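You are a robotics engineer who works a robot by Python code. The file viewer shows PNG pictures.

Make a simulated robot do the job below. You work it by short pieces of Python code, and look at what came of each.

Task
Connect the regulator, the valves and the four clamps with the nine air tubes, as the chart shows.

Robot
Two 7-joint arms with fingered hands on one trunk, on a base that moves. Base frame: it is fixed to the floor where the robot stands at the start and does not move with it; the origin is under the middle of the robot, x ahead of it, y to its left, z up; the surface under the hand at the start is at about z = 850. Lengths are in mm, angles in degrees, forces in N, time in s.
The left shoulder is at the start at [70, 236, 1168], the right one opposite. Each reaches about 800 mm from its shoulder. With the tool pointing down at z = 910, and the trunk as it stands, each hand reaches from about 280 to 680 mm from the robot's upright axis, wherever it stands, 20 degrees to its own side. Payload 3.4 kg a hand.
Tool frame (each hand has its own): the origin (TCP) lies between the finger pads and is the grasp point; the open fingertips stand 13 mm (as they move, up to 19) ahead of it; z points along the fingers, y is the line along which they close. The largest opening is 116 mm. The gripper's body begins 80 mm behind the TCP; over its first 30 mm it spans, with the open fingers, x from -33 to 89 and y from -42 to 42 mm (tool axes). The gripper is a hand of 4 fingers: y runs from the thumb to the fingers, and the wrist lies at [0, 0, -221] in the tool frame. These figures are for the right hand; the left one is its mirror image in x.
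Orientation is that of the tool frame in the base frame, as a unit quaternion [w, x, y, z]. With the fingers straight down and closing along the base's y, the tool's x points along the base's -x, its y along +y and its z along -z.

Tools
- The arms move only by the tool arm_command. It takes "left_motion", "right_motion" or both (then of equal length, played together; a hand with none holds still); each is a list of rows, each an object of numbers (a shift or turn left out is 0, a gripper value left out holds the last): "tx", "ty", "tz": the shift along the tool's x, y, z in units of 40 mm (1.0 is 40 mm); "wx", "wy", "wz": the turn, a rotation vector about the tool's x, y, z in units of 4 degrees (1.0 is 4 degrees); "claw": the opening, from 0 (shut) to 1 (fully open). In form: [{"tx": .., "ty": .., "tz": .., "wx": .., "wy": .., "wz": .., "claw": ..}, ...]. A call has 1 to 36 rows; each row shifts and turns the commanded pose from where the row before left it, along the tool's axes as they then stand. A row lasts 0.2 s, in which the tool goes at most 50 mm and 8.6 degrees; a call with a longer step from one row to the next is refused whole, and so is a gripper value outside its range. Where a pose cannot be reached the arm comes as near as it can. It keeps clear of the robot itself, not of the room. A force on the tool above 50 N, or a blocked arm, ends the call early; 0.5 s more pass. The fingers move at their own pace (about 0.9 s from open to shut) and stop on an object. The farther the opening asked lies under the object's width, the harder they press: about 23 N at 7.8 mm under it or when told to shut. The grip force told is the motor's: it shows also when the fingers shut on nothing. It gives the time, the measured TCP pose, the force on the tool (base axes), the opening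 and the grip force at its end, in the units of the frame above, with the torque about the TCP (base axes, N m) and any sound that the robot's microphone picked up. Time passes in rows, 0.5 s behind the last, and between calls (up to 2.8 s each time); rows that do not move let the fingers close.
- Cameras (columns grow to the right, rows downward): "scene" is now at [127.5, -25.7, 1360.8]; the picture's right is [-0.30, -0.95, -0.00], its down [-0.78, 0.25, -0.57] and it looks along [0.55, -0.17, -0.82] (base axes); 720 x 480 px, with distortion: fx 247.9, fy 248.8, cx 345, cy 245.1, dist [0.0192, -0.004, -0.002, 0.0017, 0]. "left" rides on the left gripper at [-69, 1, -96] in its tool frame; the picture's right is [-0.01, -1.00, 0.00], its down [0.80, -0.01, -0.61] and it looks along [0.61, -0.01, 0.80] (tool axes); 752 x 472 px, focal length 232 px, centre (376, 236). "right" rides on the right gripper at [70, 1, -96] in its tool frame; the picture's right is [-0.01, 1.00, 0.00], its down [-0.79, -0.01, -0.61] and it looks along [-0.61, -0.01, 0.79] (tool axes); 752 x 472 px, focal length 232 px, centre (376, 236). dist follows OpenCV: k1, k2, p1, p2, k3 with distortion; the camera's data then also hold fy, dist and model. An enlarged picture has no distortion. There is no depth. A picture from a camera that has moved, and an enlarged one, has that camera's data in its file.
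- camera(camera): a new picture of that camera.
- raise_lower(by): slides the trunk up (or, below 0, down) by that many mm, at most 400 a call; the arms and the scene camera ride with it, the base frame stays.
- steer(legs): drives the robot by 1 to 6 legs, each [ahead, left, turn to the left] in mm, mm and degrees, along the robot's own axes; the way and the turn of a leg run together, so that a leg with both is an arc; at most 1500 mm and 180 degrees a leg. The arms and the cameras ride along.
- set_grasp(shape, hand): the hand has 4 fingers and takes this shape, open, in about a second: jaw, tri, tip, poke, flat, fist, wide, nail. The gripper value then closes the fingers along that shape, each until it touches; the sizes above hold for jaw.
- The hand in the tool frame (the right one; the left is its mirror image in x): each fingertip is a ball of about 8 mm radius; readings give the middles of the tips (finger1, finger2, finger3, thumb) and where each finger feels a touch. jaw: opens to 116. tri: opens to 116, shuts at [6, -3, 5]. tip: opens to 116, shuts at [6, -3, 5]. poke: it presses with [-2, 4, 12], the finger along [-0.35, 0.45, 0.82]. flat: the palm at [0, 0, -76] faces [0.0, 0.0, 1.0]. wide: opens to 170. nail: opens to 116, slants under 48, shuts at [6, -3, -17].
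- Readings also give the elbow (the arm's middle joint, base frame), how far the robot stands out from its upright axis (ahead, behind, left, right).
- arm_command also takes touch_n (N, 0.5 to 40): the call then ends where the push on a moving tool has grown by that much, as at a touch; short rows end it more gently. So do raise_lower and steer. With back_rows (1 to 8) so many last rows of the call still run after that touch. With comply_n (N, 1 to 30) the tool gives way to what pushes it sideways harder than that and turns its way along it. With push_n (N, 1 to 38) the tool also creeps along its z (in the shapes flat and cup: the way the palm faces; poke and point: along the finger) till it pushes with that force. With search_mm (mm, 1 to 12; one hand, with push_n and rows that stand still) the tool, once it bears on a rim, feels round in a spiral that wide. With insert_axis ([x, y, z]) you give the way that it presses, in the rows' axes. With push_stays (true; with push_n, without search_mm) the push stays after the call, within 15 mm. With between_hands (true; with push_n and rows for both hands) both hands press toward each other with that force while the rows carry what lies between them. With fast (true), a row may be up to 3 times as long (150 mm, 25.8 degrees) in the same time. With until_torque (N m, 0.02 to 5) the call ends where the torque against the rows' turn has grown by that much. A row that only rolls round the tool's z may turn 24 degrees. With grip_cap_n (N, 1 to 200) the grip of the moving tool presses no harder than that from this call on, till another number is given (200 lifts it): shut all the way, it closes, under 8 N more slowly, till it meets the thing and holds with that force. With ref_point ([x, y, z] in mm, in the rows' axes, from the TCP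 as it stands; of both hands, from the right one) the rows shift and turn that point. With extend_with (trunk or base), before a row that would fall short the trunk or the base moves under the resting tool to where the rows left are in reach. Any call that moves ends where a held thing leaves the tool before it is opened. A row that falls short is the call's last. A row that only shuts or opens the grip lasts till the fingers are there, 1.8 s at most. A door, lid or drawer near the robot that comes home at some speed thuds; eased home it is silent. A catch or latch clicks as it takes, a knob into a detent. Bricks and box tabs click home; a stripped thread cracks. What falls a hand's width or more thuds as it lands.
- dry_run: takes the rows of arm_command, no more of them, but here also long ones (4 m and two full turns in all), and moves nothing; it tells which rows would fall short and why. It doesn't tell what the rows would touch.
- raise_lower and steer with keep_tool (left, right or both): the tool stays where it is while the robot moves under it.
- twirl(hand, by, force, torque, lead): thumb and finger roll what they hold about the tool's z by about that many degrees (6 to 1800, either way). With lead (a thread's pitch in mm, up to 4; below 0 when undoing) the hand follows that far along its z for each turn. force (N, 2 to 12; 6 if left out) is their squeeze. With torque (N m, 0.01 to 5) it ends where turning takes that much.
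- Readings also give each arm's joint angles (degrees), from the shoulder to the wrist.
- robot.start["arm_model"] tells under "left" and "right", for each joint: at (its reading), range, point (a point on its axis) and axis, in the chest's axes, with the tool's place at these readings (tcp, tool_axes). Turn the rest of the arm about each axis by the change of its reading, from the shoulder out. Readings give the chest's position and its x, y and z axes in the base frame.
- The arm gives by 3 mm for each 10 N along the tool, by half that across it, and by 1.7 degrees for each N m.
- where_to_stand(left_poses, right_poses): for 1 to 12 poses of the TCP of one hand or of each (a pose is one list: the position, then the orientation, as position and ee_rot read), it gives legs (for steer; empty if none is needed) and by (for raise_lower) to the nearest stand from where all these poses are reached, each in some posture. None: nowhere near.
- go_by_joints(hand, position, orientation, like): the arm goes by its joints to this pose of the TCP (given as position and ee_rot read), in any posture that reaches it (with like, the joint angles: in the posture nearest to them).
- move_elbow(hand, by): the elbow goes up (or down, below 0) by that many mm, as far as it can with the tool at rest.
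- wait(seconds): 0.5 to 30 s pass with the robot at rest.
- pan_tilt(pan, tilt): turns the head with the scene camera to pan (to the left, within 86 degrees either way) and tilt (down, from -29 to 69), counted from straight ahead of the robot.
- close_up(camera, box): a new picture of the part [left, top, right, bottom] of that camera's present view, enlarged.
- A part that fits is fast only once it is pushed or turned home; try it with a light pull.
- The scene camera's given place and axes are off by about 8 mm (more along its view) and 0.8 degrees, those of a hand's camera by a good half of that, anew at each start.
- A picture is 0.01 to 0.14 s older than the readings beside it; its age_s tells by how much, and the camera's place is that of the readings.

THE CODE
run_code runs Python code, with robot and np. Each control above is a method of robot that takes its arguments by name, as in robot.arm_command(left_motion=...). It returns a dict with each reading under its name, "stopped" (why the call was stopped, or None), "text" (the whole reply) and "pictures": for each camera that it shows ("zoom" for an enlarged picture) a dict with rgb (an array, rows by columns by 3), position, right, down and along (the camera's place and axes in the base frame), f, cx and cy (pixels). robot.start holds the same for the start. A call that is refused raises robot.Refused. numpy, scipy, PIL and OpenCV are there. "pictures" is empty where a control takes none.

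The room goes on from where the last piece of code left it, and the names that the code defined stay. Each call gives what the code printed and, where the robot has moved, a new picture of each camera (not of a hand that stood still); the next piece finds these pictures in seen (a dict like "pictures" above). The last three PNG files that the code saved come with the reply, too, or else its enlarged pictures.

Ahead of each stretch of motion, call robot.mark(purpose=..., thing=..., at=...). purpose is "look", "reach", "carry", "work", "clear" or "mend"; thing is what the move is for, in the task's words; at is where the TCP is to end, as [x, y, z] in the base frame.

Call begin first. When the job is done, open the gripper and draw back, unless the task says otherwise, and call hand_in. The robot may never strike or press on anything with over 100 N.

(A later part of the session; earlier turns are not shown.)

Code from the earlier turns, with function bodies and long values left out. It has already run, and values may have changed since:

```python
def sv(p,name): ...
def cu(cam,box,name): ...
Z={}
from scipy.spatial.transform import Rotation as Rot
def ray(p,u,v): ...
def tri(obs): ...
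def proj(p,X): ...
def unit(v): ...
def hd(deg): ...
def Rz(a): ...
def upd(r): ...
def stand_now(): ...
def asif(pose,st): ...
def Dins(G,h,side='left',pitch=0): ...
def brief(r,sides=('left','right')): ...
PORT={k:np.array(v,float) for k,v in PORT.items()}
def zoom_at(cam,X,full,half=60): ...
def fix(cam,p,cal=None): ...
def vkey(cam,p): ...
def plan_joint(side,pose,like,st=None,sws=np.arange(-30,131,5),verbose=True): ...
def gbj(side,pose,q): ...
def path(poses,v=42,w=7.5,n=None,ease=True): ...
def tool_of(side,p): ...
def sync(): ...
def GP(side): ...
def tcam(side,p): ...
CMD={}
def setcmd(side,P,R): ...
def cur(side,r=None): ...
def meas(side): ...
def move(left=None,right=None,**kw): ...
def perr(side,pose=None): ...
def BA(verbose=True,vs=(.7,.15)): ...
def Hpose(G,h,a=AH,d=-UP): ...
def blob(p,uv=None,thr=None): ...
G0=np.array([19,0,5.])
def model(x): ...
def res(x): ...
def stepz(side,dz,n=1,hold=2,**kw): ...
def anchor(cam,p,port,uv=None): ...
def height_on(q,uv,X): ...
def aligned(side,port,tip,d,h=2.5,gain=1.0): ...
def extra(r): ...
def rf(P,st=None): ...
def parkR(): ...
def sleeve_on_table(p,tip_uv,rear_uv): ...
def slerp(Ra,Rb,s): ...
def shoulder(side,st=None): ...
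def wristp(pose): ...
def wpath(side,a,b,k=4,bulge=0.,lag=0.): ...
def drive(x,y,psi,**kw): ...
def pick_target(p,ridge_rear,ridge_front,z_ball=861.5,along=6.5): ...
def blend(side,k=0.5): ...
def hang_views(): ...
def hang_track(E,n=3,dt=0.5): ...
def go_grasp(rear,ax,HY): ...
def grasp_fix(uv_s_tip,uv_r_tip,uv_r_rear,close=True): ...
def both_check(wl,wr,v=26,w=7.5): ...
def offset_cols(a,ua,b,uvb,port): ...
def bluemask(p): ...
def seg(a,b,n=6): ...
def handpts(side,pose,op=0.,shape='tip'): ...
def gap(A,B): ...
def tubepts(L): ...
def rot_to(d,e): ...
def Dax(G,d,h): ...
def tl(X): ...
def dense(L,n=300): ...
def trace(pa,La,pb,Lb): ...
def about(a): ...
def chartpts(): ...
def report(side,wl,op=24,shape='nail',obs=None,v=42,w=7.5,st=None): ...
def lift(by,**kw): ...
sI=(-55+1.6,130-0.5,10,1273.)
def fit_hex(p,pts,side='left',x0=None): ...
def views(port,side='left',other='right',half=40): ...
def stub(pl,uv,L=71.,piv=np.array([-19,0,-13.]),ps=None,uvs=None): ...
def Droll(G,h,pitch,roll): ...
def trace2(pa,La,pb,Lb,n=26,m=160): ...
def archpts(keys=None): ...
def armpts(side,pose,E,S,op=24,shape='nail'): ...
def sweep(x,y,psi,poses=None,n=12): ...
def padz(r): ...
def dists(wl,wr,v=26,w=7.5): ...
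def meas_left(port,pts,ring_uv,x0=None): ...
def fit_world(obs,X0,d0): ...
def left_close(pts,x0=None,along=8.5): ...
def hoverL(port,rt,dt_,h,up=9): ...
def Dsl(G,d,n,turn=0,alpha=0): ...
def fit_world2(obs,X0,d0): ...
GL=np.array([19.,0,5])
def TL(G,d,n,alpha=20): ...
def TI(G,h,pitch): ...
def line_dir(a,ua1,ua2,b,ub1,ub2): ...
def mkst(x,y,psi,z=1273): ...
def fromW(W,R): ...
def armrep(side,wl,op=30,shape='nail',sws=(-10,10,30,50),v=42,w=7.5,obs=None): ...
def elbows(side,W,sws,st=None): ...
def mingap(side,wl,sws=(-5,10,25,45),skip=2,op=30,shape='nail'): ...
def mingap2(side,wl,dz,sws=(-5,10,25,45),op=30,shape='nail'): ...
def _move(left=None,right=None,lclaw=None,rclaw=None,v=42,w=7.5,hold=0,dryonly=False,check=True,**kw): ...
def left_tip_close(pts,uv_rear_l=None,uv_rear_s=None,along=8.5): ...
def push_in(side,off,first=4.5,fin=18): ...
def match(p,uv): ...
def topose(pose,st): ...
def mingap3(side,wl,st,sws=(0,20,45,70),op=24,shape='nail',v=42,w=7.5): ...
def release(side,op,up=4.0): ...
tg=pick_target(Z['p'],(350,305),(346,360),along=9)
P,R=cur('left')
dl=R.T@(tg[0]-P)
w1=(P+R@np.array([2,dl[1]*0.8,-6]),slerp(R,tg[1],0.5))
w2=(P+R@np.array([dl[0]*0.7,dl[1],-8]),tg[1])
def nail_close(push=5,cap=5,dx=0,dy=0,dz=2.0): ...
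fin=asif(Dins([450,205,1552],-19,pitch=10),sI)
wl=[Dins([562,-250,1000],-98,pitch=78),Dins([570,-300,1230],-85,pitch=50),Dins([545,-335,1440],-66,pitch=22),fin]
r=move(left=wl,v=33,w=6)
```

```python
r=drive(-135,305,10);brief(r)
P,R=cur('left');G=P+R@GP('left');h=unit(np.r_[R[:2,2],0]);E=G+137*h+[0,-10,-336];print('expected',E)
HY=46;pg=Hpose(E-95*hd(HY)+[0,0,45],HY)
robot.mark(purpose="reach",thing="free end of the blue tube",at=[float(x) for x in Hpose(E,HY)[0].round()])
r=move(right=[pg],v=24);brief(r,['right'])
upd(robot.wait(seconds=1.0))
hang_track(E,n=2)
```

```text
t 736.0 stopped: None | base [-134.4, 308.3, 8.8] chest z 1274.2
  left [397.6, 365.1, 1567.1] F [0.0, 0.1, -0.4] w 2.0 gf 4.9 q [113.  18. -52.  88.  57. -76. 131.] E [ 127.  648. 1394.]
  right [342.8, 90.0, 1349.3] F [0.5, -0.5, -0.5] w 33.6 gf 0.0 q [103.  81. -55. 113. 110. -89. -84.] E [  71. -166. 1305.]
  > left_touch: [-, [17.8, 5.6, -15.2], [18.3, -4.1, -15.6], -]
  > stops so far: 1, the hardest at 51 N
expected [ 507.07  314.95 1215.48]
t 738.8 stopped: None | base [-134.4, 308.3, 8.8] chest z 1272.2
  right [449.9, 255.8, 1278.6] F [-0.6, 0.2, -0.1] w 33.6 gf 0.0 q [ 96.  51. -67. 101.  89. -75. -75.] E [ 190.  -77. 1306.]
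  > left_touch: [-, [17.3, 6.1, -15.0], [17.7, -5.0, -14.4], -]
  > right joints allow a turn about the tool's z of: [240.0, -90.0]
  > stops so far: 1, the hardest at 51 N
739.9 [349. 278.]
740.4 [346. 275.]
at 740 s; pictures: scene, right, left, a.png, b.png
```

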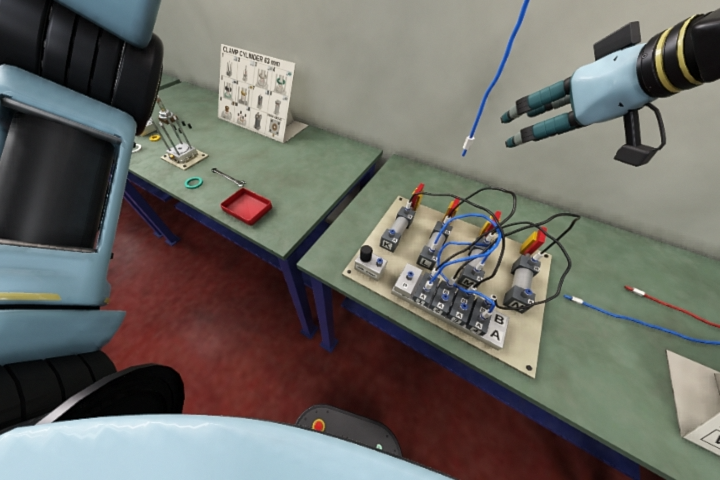

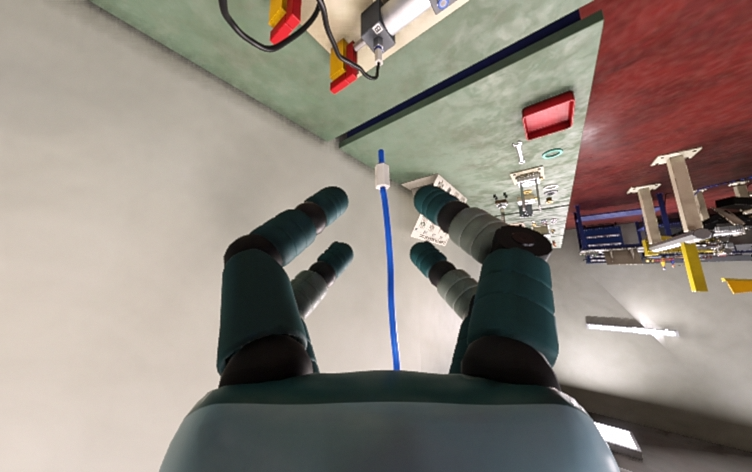

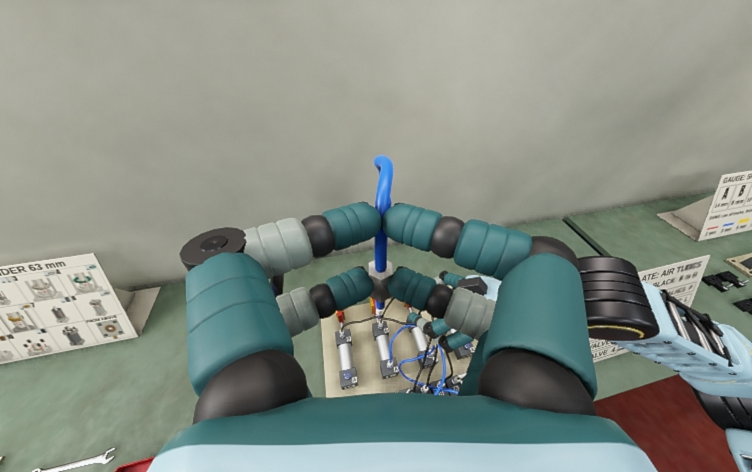

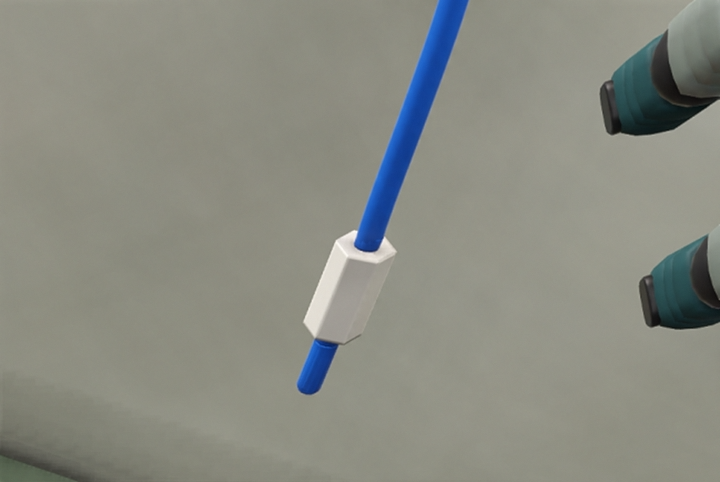

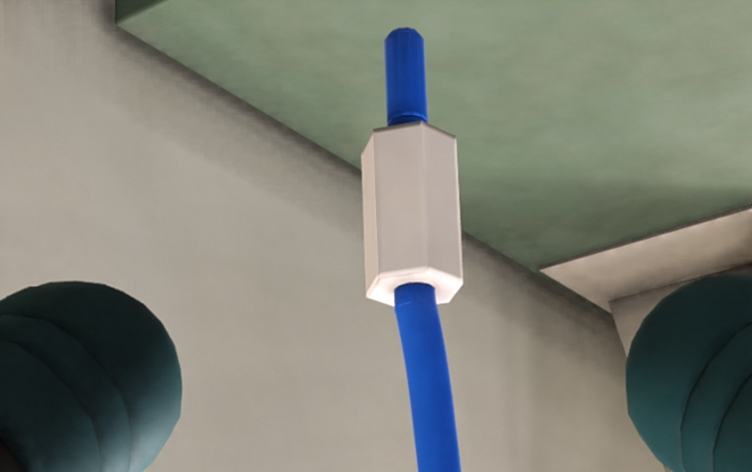

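```python
A,B=fix('scene',Z['h1']),fix('right',Z['h2'])
rear,e1=tri([(A,366,247),(B,415,287)]);tip,e2=tri([(A,308,386),(B,404,38)]);ax=unit(tip-rear);print(rear,e1,tip,e2,np.linalg.norm(tip-rear),ax)
HY=50;go_grasp(rear,ax,HY)
```

```text
[ 506.49  319.25 1215.74] [0.45, 0.45] [ 507.49  318.73 1177.86] [0.33, 0.33] 37.90419252902678 [ 0.03 -0.01 -1.  ]
t 742.2 stopped: None | base [-134.4, 308.3, 8.8] chest z 1272.2
  right [515.0, 326.5, 1226.7] F [0.1, 0.6, -0.1] w 33.6 gf 0.2 q [ 92.  34. -71.  82.  83. -68. -84.] E [ 230.   -5. 1287.]
  > left_touch: [-, [18.3, 5.9, -15.1], [18.3, -5.4, -14.6], -]
  > right joints allow a turn about the tool's z of: [260.0, -80.0]
  > stops so far: 1, the hardest at 51 N
  err right [0.2 0.2 2. ] [ 0.1 -0.3 -0.2]
at 742 s; pictures: scene, right, a.png, b.png
```

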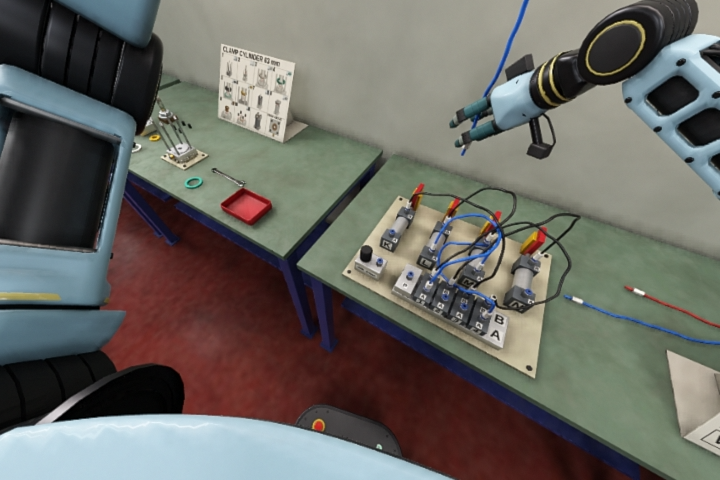

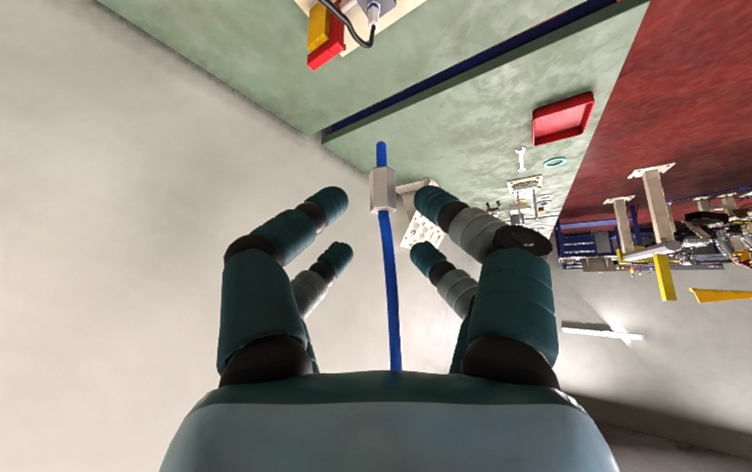

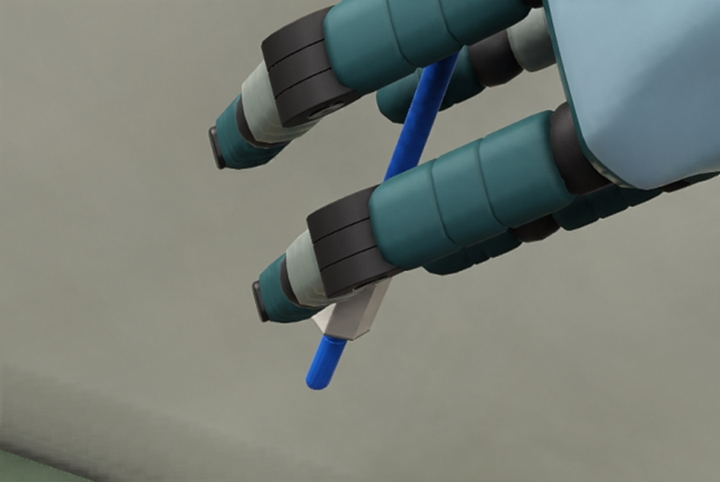

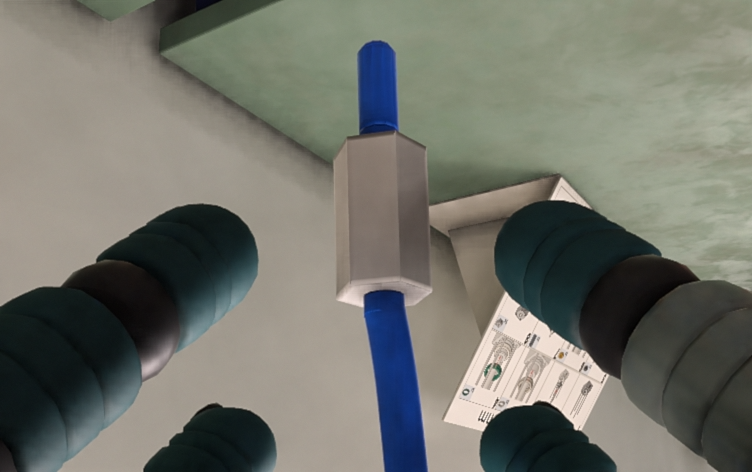

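```python
grasp_fix((316,381),(376,49),(383,293))
wl=[Dins([340,400,1420],-26,pitch=8),Dins([342,378,1242],-26,pitch=0)]
wr=[Hpose([535,265,1310],50),Hpose([492,293,1432],50)]
dists(wl,wr,v=22,w=6);both_check(wl,wr)
move(left=wl,right=wr,v=22,w=6,dryonly=True)
```

```text
ahead by size 1.2 by two views 2.5 [0.26, 0.26]
rear at -4.8 shift [0.96 0.5  3.45]
3.5 6.9 [[18.1, 9.2, 5.9], None, None, [18.7, -3.4, 3.8]]
t 745.5 stopped: None | base [-134.4, 308.3, 8.8] chest z 1272.2
  right [515.8, 329.1, 1223.6] F [0.3, -0.1, 0.4] w 5.3 gf 23.5 q [ 92.  34. -71.  82.  83. -67. -84.] E [ 228.   -5. 1288.]
  > left_touch: [-, [18.7, 5.7, -15.3], [18.2, -5.2, -14.4], -]
  > right_touch: [[18.1, 9.4, 5.0], -, -, [18.5, -2.0, 3.3]]
  > right joints allow a turn about the tool's z of: [260.0, -80.0]
  > stops so far: 1, the hardest at 51 N
[(373, -67), (362, -65), (344, -60), (327, -54), (311, -48), (296, -41), (281, -34), (266, -27), (251, -19), (238, -10), (230, -1), (225, 7), (225, 17), (229, 27), (237, 36), (249, 44), (256, 47)]
ends apart max 374 hands apart min 149
16 rows; every row is in reach
at 746 s; pictures: scene, right, a.png, b.png
```

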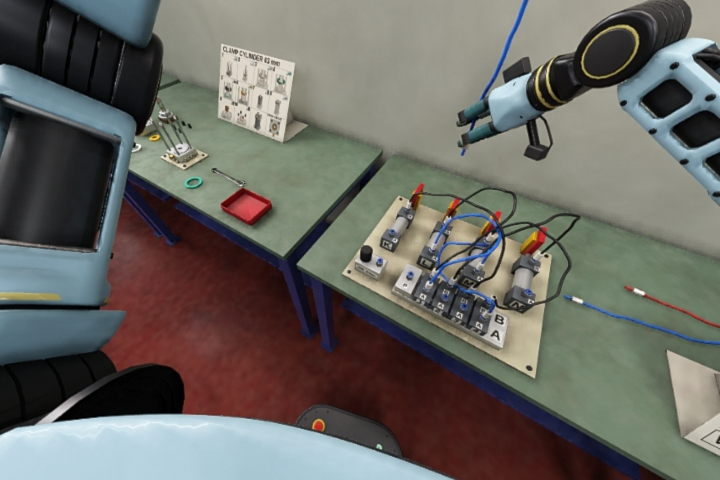

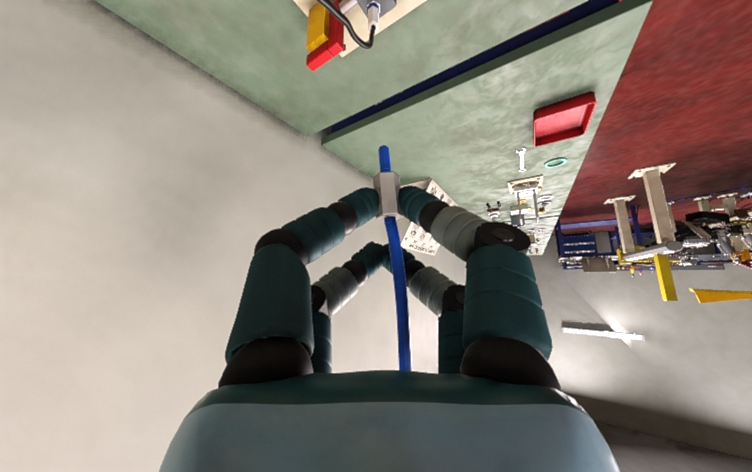

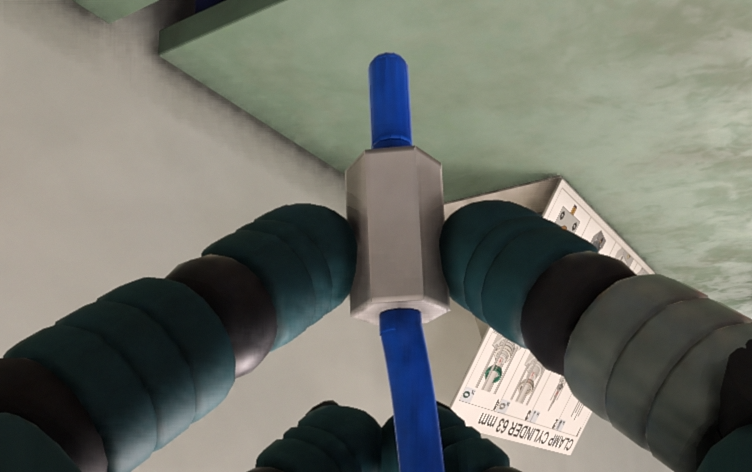

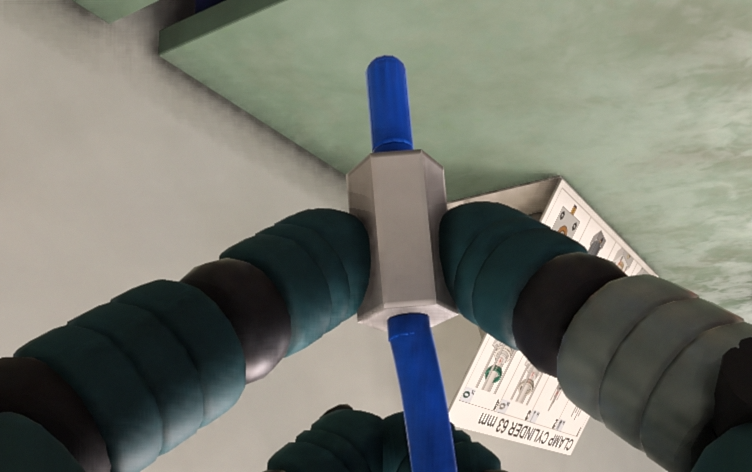

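```python
robot.mark(purpose="carry",thing="blue tube, hung from the right hand for a firm left grip",at=[float(x) for x in wl[-1][0].round()])
r=move(left=wl,right=wr,v=22,w=6);brief(r)
robot.mark(purpose="reach",thing="hanging end of the blue tube, for a firm grip",at=[float(x) for x in cur('left')[0].round()])
r=upd(robot.set_grasp(shape='tip',hand='left'))
r=upd(robot.wait(seconds=1.0))
```

```text
t 749.7 stopped: None | base [-134.4, 308.3, 8.8] chest z 1273.3
  left [355.1, 373.8, 1261.5] F [-0.1, -0.1, -0.7] w 1.6 gf 4.5 q [ 53.  40. -58. 137.   2. -54. 151.] E [  60.  743. 1146.]
  right [497.9, 302.7, 1450.4] F [1.1, 0.1, -0.1] w 5.3 gf 23.0 q [118.  18. -64.  46.  92. -91. -97.] E [ 209.   64. 1410.]
  > left_touch: [-, [18.2, 6.2, -15.7], [17.5, -4.8, -15.0], -]
  > right_touch: [[18.0, 10.4, 3.9], -, -, [19.4, -1.7, 3.8]]
  > left joints allow a turn about the tool's z of: [360.0, -80.0]
  > right joints allow a turn about the tool's z of: [270.0, -70.0]
  > stops so far: 1, the hardest at 51 N
at 752 s; pictures: scene, right, left
```

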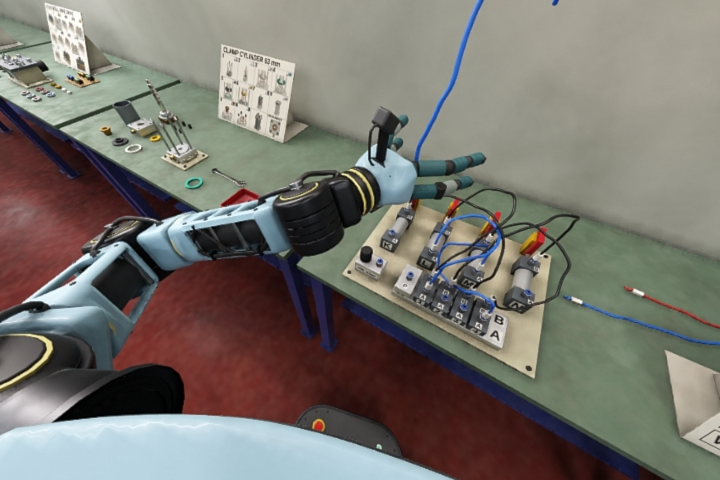

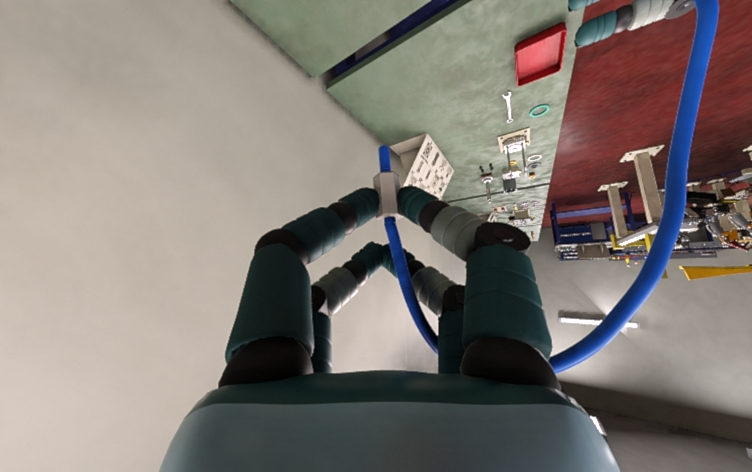

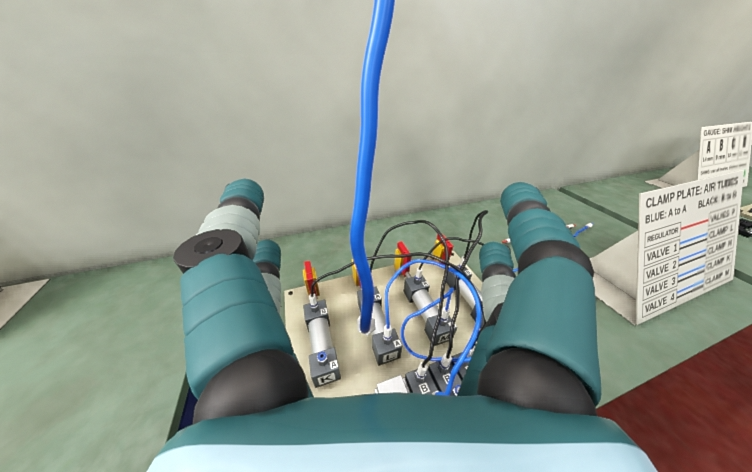

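```python
Z['l']=cu('left',[342,305,394,345],'a.png')
Z['s']=cu('scene',[390,170,440,225],'b.png')
```

```text
at 752 s; pictures: a.png, b.png
```

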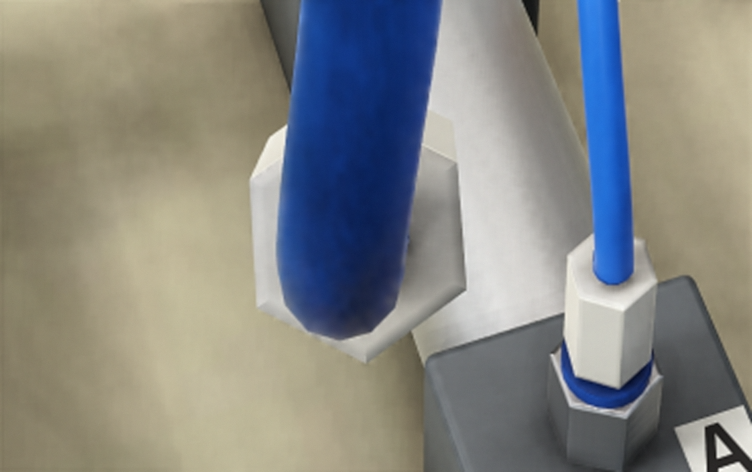

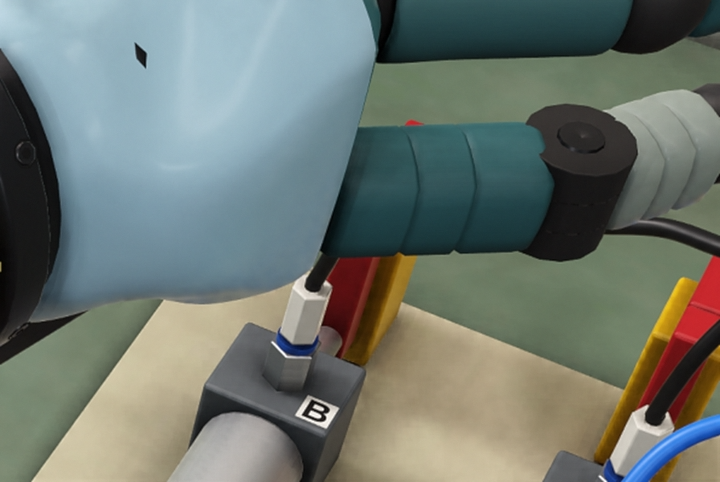

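```python
A=fix('left',Z['l'])
pts=[(0,0,367,362),(0,1,466,290),(0,2,457,163),(0,-2,250,179),(0,-1,258,307),(22,2,451,122),(22,-2,270,137)]
X,d,cs=fit_world2([(A,)+p for p in pts],[340,385,1190],[0.6,-0.2,-0.75])
P,R=meas('left');print('in tool',R.T@(X-P))
for k in range(6):
    n=-unit(cs[k]+cs[(k+1)%6]);g=TL(X+8.5*d,d,n,25);z=g[1][:,2];print(k,n.round(2),'tool az',np.degrees(np.arctan2(z[1],z[0])).round(),'pitch down',np.degrees(-np.arcsin(z[2])).round(),'roll',np.degrees(np.arcsin(g[1][2,1])).round(),'loops',int(gap(handpts('left',g,38),archpts())),int(np.linalg.norm(wristp(g)-shoulder('left'))))
```

```text
rear [ 352.   385.9 1188.5] dir [ 0.57 -0.27 -0.78] tilt 39.0 az -25.0 rms 0.5
in tool [73.33  9.35 -8.18]
0 [0.82 0.23 0.52] tool az 6.0 pitch down -8.0 roll -21.0 loops 148 314
1 [ 0.38  0.93 -0.05] tool az 51.0 pitch down 22.0 roll -39.0 loops 149 453
2 [-0.45  0.69 -0.57] tool az 108.0 pitch down 57.0 roll -16.0 loops 152 564
3 [-0.82 -0.23 -0.52] tool az -147.0 pitch down 53.0 roll 21.0 loops 162 570
4 [-0.38 -0.93  0.05] tool az -96.0 pitch down 17.0 roll 39.0 loops 162 468
5 [ 0.45 -0.69  0.57] tool az -49.0 pitch down -11.0 roll 16.0 loops 152 325
at 752 s; pictures: none, as the robot has not moved
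```

```python
n0=-unit(cs[0]+cs[1]);n5=-unit(cs[5]+cs[0]);n=unit(0.82*n0+0.18*n5);XR=X;dX=d
g=TL(XR+8.5*dX,dX,n,25);P,R=cur('left')
pre=(0.5*(P+g[0])-8*g[1][:,2],slerp(R,g[1],0.55))
robot.mark(purpose="reach",thing="hanging end of the blue tube, for a firm grip",at=[float(x) for x in g[0].round()])
r=move(left=[pre,g],lclaw=[(0.5,38)],v=20,w=6,hold=2);brief(r,['left']);perr('left')
Z['l']=cu('left',[316,200,446,300],'a.png')
fs=robot.camera(camera='scene')['pictures']['scene'];Z['s']=zoom_at('scene',XR,fs,35);sv(Z['s'],'b.png')
```

```text
t 753.9 stopped: None | base [-134.4, 308.3, 8.8] chest z 1274.2
  left [346.4, 390.5, 1199.9] F [0.0, 0.6, -0.6] w 37.7 gf 0.1 q [ 12.  16. -52. 130. -54. -53. 161.] E [ -37.  616. 1013.]
  > right_touch: [[17.6, 9.8, 3.9], -, -, [19.7, -2.1, 3.1]]
  > left joints allow a turn about the tool's z of: [360.0, -30.0]
  > stops so far: 1, the hardest at 51 N
  err left [-2.3  1.4  1. ] [ 0.   0.2 -0.1]
at 754 s; pictures: scene, left, a.png, b.png
```

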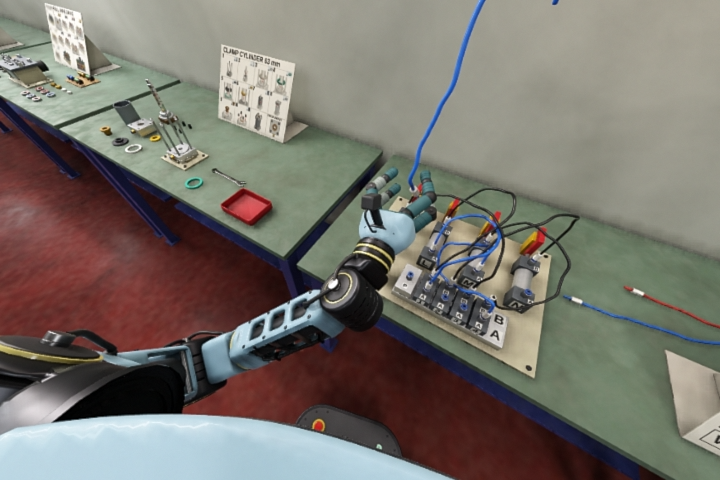

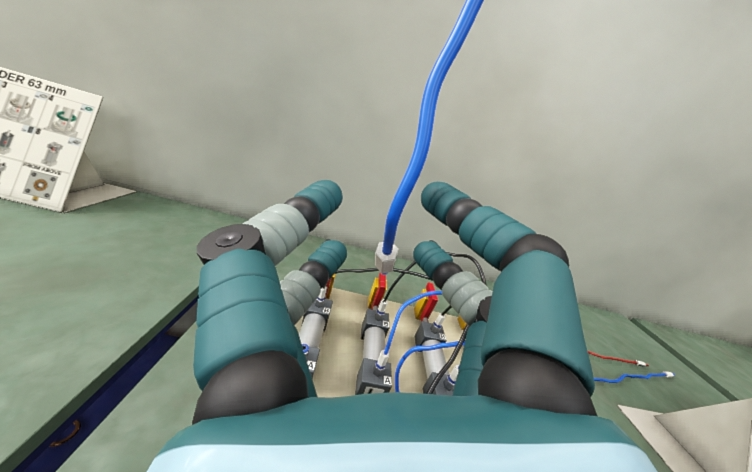

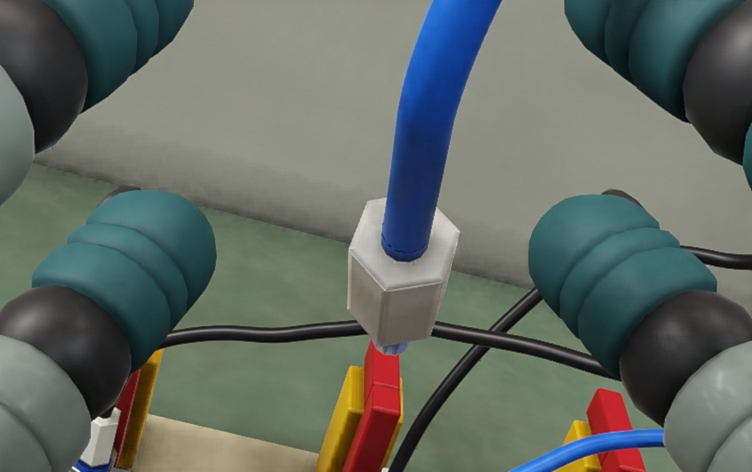

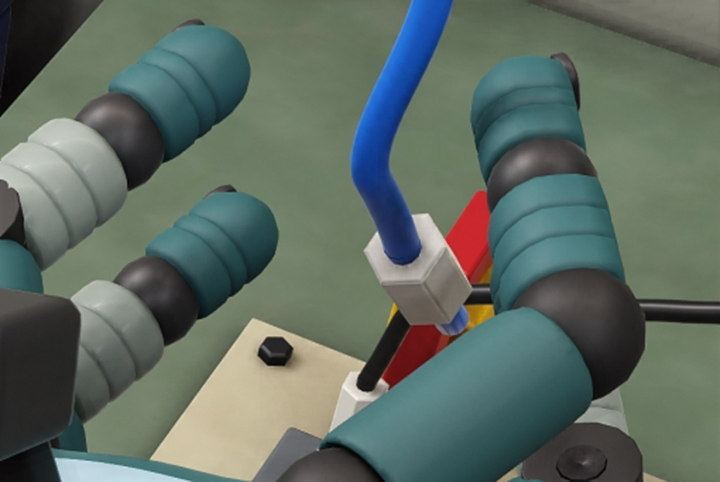

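```python
pts=[(0,-1.5,348,247),(0,-.5,383,290),(0,.5,443,281),(0,1.5,460,231),(0,-2.5,366,201),(22,-.5,379,346),(22,.5,429,338),(22,-1.5,346,307),(37.7,None,391,342)]
left_tip_close(pts,(404,240),(404,249))
```

```text
rear [16.5 -3.7  4.6] tip [50.7 -3.9 20.6] tip fwd tilt 25.1 side tilt -0.4 rms 1.4
hex [24.2 -3.7  8.2] two views [24.  -3.8  7.4] [0.25, 0.25]
shift [ 5.4 -3.4  3.7]
too far, not closing
at 754 s; pictures: none, as the robot has not moved
```

```python
def left_shut(dl):
    P,R=cur('left')
    if np.abs(dl).max()>1.0: move(left=[(P+R@np.array(dl),R)],check=False,v=8)
    r=upd(robot.arm_command(left_motion=[{"claw":0.0},{"tz":0}],grip_cap_n=7));print(r['left_grip_force'],r.get('left_touch'))
    t=r.get('left_touch')
    if t and t[1] and t[2] and abs(t[1][2]-4.5)<3 and abs(t[2][2]-4.5)<3:
        r=upd(robot.arm_command(left_motion=[{"claw":0.0},{"tz":0}],grip_cap_n=200));print(r['left_grip_force'],r.get('left_touch'))
    Z['l']=cu('left',[346,220,416,290],'a.png')
left_shut([5.3,-3.3,3.7])
```

```text
6.3 [None, [18.3, 5.1, 5.4], [18.0, -6.7, 3.7], None]
22.9 [None, [18.0, 4.6, 5.2], [19.3, -7.4, 3.7], None]
at 757 s; pictures: scene, left, a.png
```

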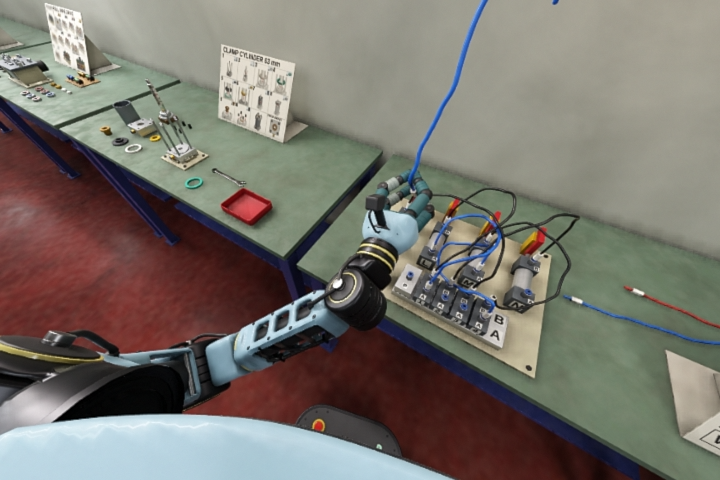

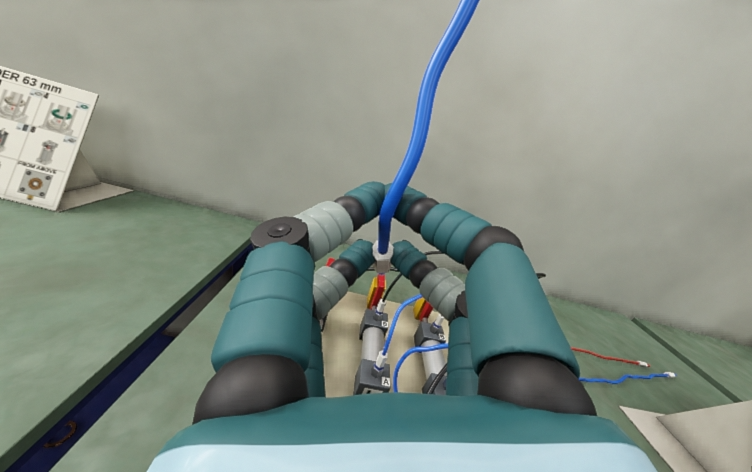

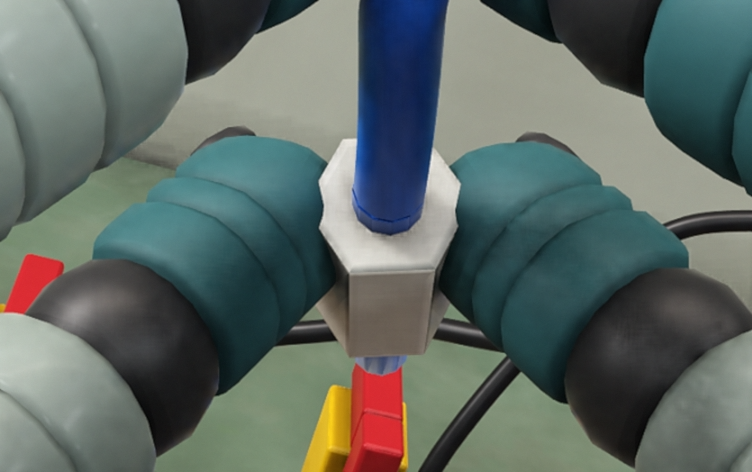

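```python
pts=[(0,-.5,349,271),(0,.5,435,270),(0,-2.5,344,139),(22,-.5,348,357),(22,.5,425,355),(22,-1.5,316,308),(22,1.5,452,305),(37.7,None,380,355)]
rt,dt_=fit_hex(Z['l'],pts,x0=[11,0,1,0,-25,0])
hv=hoverL('KA',rt,dt_,-35,up=9);Pl,Rl=cur('left')
w1=(hv[0]+[-50,4,130],slerp(Rl,hv[1],0.6));w2=(hv[0]+[-6,1,40],hv[1])
wl=[w1,w2,hv];wr=[Hpose([420,275,1385],38),Hpose([395,265,1245],30)]
dists(wl,wr,v=24,w=6);both_check(wl,wr)
move(left=wl,right=wr,v=24,w=6,dryonly=True)
knob=(np.array([[373.2,458.4,z] for z in (925,943)]),np.array([15,15.]))
print([int(gap(handpts('left',p,4),archpts())) for p in path([cur('left')]+wl,24,6)],gap(handpts('left',(hv[0]-[0,0,24],hv[1]),40),knob))
```

```text
rear [16.4 -1.4  4.7] tip [51.  -2.1 19.7] tip fwd tilt 23.4 side tilt -1.1 rms 3.0
[(312, 55), (307, 57), (303, 60), (303, 61), (305, 61), (305, 60), (305, 59), (306, 58), (308, 57), (311, 56), (314, 56), (316, 56), (317, 56)]
ends apart max 318 hands apart min 191
12 rows; every row is in reach
[142, 140, 138, 137, 137, 136, 133, 131, 123, 114, 105, 93, 90] 18.274388843662145
at 757 s; pictures: scene
```

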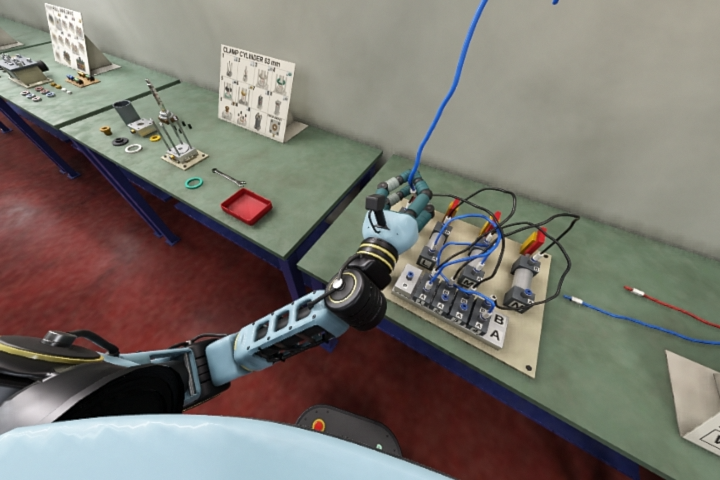

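```python
def tilted(rt,dt_,a):
    M=Rot.from_rotvec([0,-np.radians(a),0]).as_matrix();return GL+M@(rt-GL),M@dt_
hv=hoverL('KA',*tilted(rt,dt_,8),-38,up=10)
w1=(hv[0]+[-50,4,130],slerp(Rl,hv[1],0.6));w2=(hv[0]+[-6,1,40],hv[1]);wl=[w1,w2,hv]
print(hv[1][:,2],gap(handpts('left',(hv[0]-[0,0,24],hv[1]),40),knob))
robot.mark(purpose="carry",thing="blue tube, to clamp K port A",at=[float(x) for x in hv[0].round()])
r=move(left=wl,right=wr,v=24,w=6,hold=2);brief(r);perr('left')
Z['l']=cu('left',[346,230,416,310],'a.png')
fs=robot.camera(camera='scene')['pictures']['scene'];Z['s']=zoom_at('scene',PORT['KA']+[0,0,15],fs,25);sv(Z['s'],'c.png')
```

```text
[ 0.68 -0.52 -0.52] 33.35804292832145
t 760.3 stopped: None | base [-134.4, 308.3, 8.8] chest z 1274.0
  left [479.8, 418.3, 991.8] F [0.3, 0.2, -0.2] w 2.4 gf 22.8 q [ 55.  33. -71.  88.  54. -29.  97.] E [  81.  712. 1137.]
  right [404.3, 272.6, 1262.0] F [0.2, -0.4, -0.1] w 5.3 gf 22.8 q [100.  50. -72. 116.  77. -80. -44.] E [ 190.  -76. 1319.]
  > left_touch: [-, [19.1, 4.9, 4.9], [18.9, -6.6, 4.0], -]
  > right_touch: [[18.0, 9.7, 3.9], -, -, [19.4, -1.6, 2.3]]
  > left joints allow a turn about the tool's z of: [360.0, -120.0]
  > right joints allow a turn about the tool's z of: [220.0, -130.0]
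  > stops so far: 1, the hardest at 51 N
  err left [-1.3  3.9 -0.2] [ 0.   0.3 -0.1]
at 760 s; pictures: scene, right, left, a.png, c.png
```

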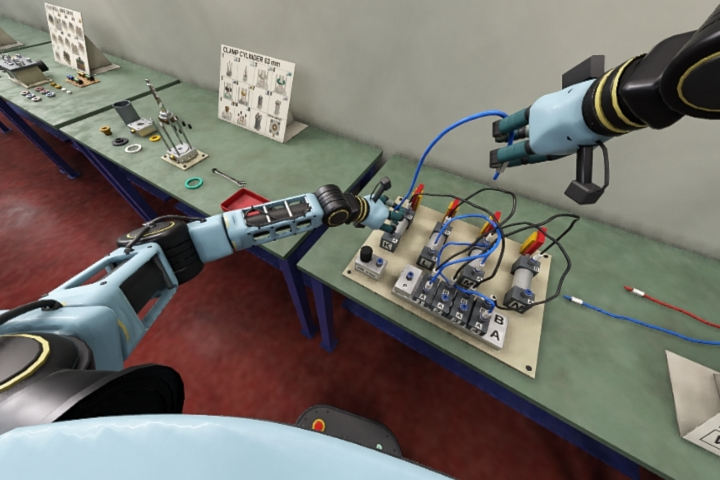

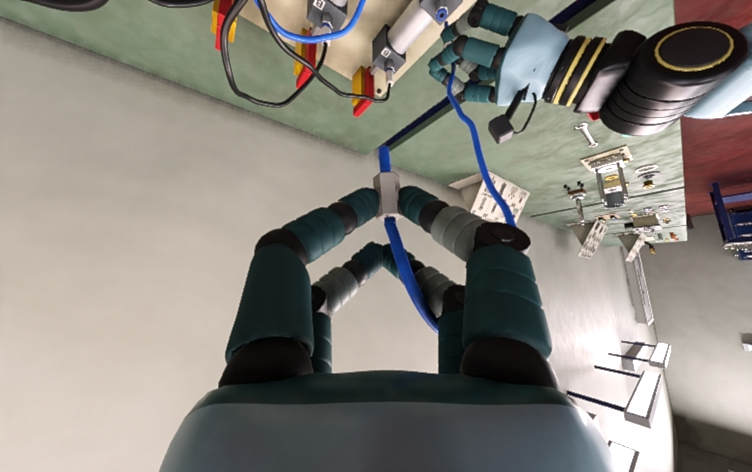

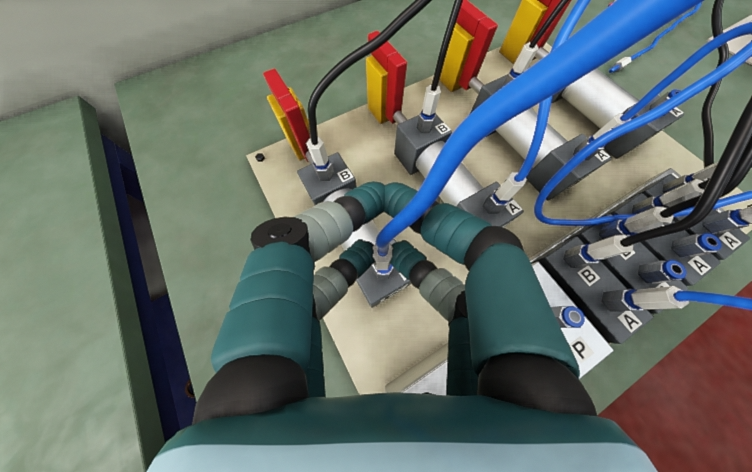

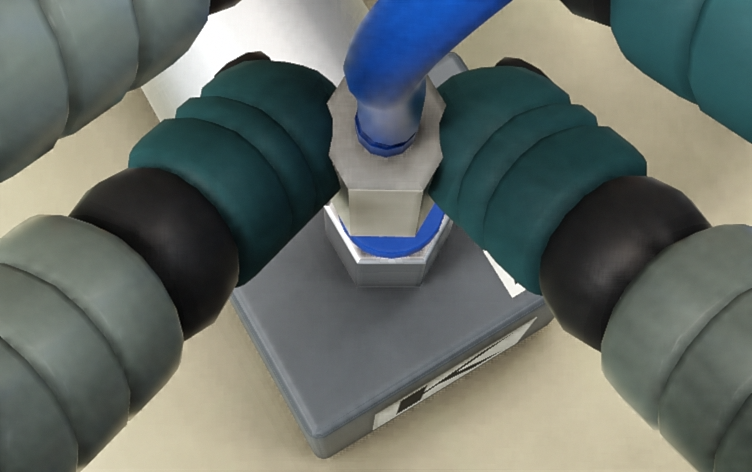

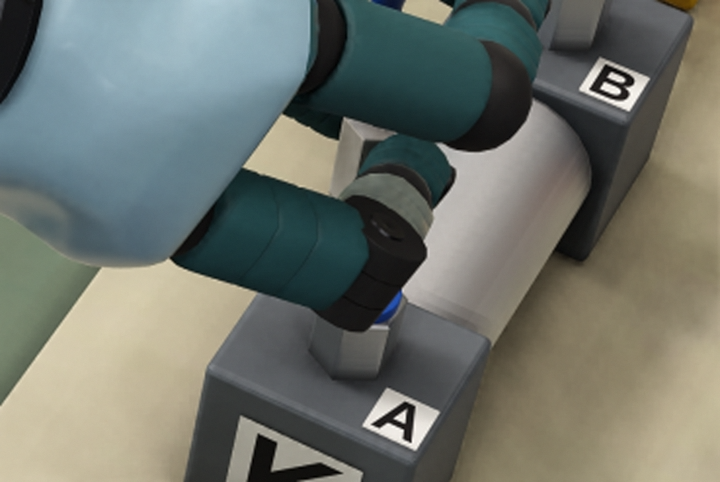

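```python
Z['o']=cu('right',[405,0,485,50],'a.png')
pts=[(0,-.5,347,190),(0,.5,424,191),(22,-.5,349,236),(22,.5,416,237),(22,-1.5,331,200)]
```

```text
at 760 s; pictures: a.png
```

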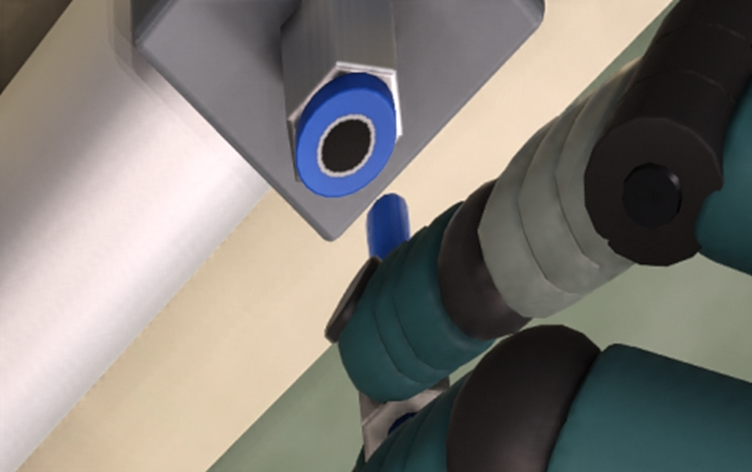

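```python
def anchor_edge(cam,p,port,uv,h):
    q=fix(cam,p);X=PORT[port]-7.45*hd(h);o,d=ray(q,*uv);q['position']=o+(X-(o+d*((X-o)@d)));print('shift',q['position']-o,'ring at',proj(q,PORT[port]));return q
a=anchor_edge('left',Z['l'],'KA',(391,259),-38);b=anchor('right',Z['o'],'KA',(346,146))
obs=[(a,)+p for p in pts]+[(a,0,None,385,128),(b,37.7,None,388,212),(b,0,None,403,428)]
X,d,cs=fit_world2(obs,PORT['KA']+[0,0,50],[0,0,-1]);tip=X+37.7*d;print(tip-PORT['KA'],d)
```

```text
shift [ 0.82 -0.87  0.24] ring at [390.51 202.31]
rear [473.8 421.3 978. ] dir [-0.01 -0.01 -1.  ] tilt 1.1 az -134.0 rms 4.5
[-3.3   4.17 12.34] [-0.01 -0.01 -1.  ]
at 760 s; pictures: none, as the robot has not moved
```

```python
off=tip-PORT['KA']
robot.mark(purpose="work",thing="blue tube, into clamp K port A",at=[float(x) for x in (cur('left')[0]-off-[0,0,14]).round()])
r=push_in('left',off)
Z['l']=cu('left',[346,230,416,310],'a.png');Z['o']=cu('right',[405,0,485,50],'b.png')
```

```text
enter None [482.1, 414.5, 975.0] [-0.1, 0.4, 3.2] []
 home None [481.8, 413.3, 963.5] [-0.6, -0.9, 13.9] hand depth 16.1 gf 22.9 ['heard: snap']
at 764 s; pictures: scene, left, a.png, b.png
```

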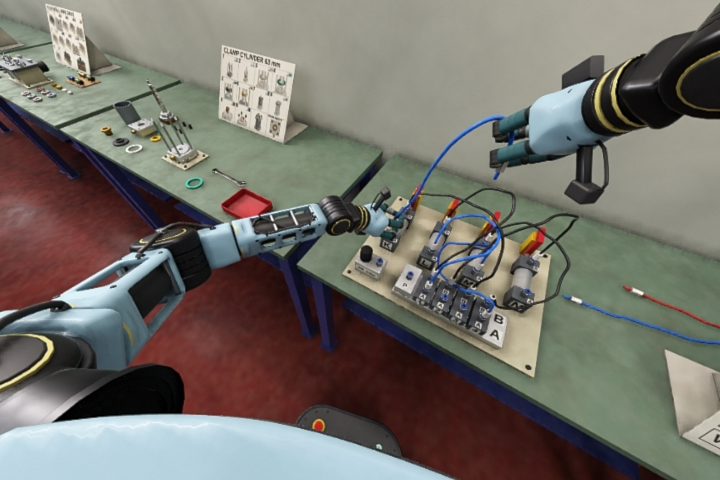

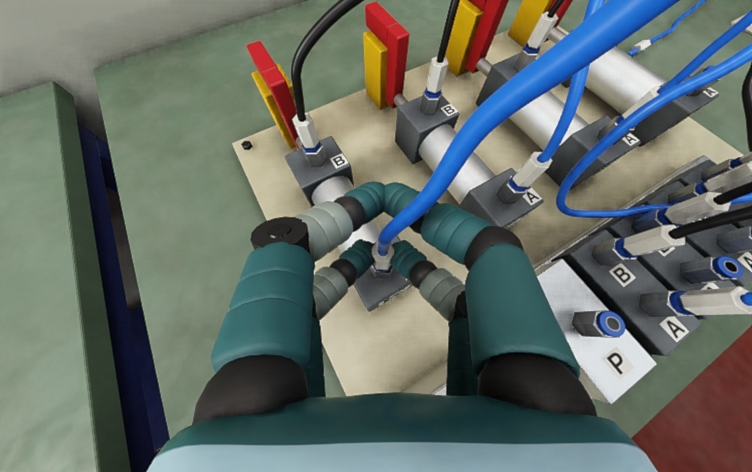

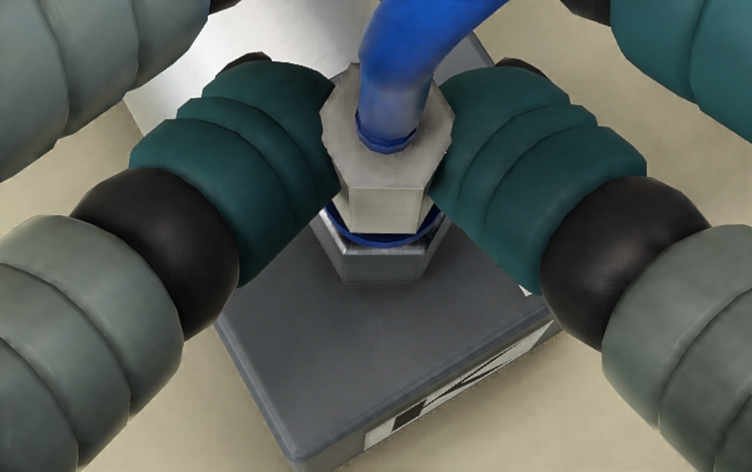

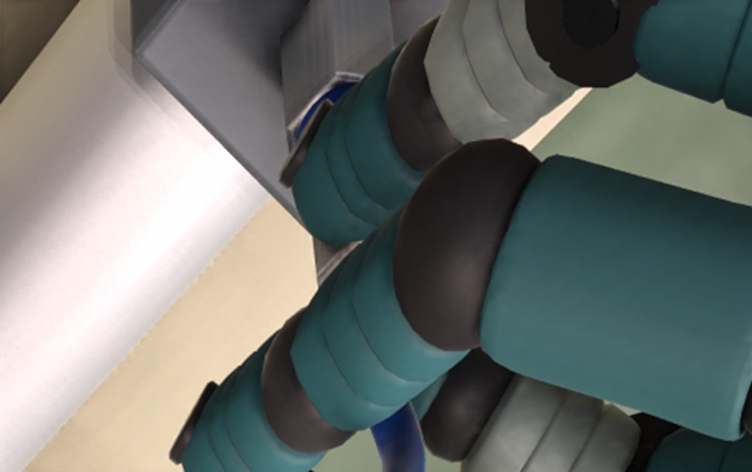

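```python
Pm=meas('left')[0];R=cur('left')[1]
w1=(Pm-40*hd(-38)+[0,0,24],R);w2=TI([345,462,1050],-48,34)
print([int(gap(handpts('left',p,40),knob)) for p in path([cur('left'),w1,w2],28)])
move(left=[w1,w2],v=28,dryonly=True)
robot.mark(purpose="clear",thing="blue tube at clamp K port A",at=[float(x) for x in w2[0].round()])
r=release('left',40,4)
r=move(left=[w1,w2],v=28);brief(r,['left'])
hr=Hpose(PORT['3A']+[0,0,42],3);m1=Hpose([350,220,1185],8);m15=Hpose([318,197,1115],-12);m2=Hpose(PORT['3A']+[-8,0,105],-10)
wr=[m1,m15,m2,hr]
move(right=wr,v=22,w=6,dryonly=True)
for p in path([cur('right')]+wr,22,6): 
    G=p[0]+p[1]@G0;print(G.round(),int(np.linalg.norm(G+[0,0,60]-PORT['KA']-[0,0,24])),int(np.linalg.norm(wristp(p)-shoulder('right'))),[int(gap(handpts('right',p,4),archpts([k]))) for k in ('1A','3B','2B','4A')])
```

```text
[24, 26, 29, 36, 38, 46, 63, 78, 85]
8 rows; every row is in reach
t 767.3 stopped: None | base [-134.4, 308.3, 8.8] chest z 1273.4
  left [346.9, 460.1, 1069.1] F [-0.7, -0.6, 0.3] w 39.9 gf 0.2 q [ 56.  62. -68. 122.  73. -35.  89.] E [  -6.  801. 1196.]
  > right_touch: [[18.0, 10.3, 4.1], -, -, [18.8, -2.0, 2.5]]
  > left joints allow a turn about the tool's z of: [360.0, -120.0]
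  > stops so far: 1, the hardest at 51 N
16 rows; every row is in reach
[ 395.  265. 1245.] 392 355 [176, 179, 171, 221]
[ 389.  258. 1238.] 390 343 [167, 173, 164, 216]
[ 377.  246. 1225.] 387 324 [151, 162, 151, 206]
[ 367.  235. 1211.] 382 305 [135, 153, 140, 197]
[ 356.  225. 1195.] 378 289 [120, 145, 131, 188]
[ 346.  217. 1179.] 372 275 [104, 136, 123, 180]
[ 336.  209. 1162.] 368 262 [90, 130, 118, 173]
[ 326.  202. 1145.] 364 252 [77, 122, 110, 158]
[ 319.  198. 1125.] 356 249 [64, 112, 103, 138]
[ 318.  196. 1104.] 344 249 [49, 98, 91, 117]
[ 318.  195. 1083.] 332 248 [37, 81, 78, 97]
[ 319.  194. 1061.] 320 249 [25, 65, 66, 76]
[ 320.  194. 1040.] 309 252 [16, 51, 54, 56]
[ 321.  194. 1019.] 299 255 [12, 35, 45, 38]
[324. 193. 998.] 290 258 [12, 19, 35, 21]
[327. 194. 976.] 281 265 [18, 9, 26, 9]
[328. 194. 967.] 277 269 [23, 6, 23, 5]
at 767 s; pictures: scene, left
```

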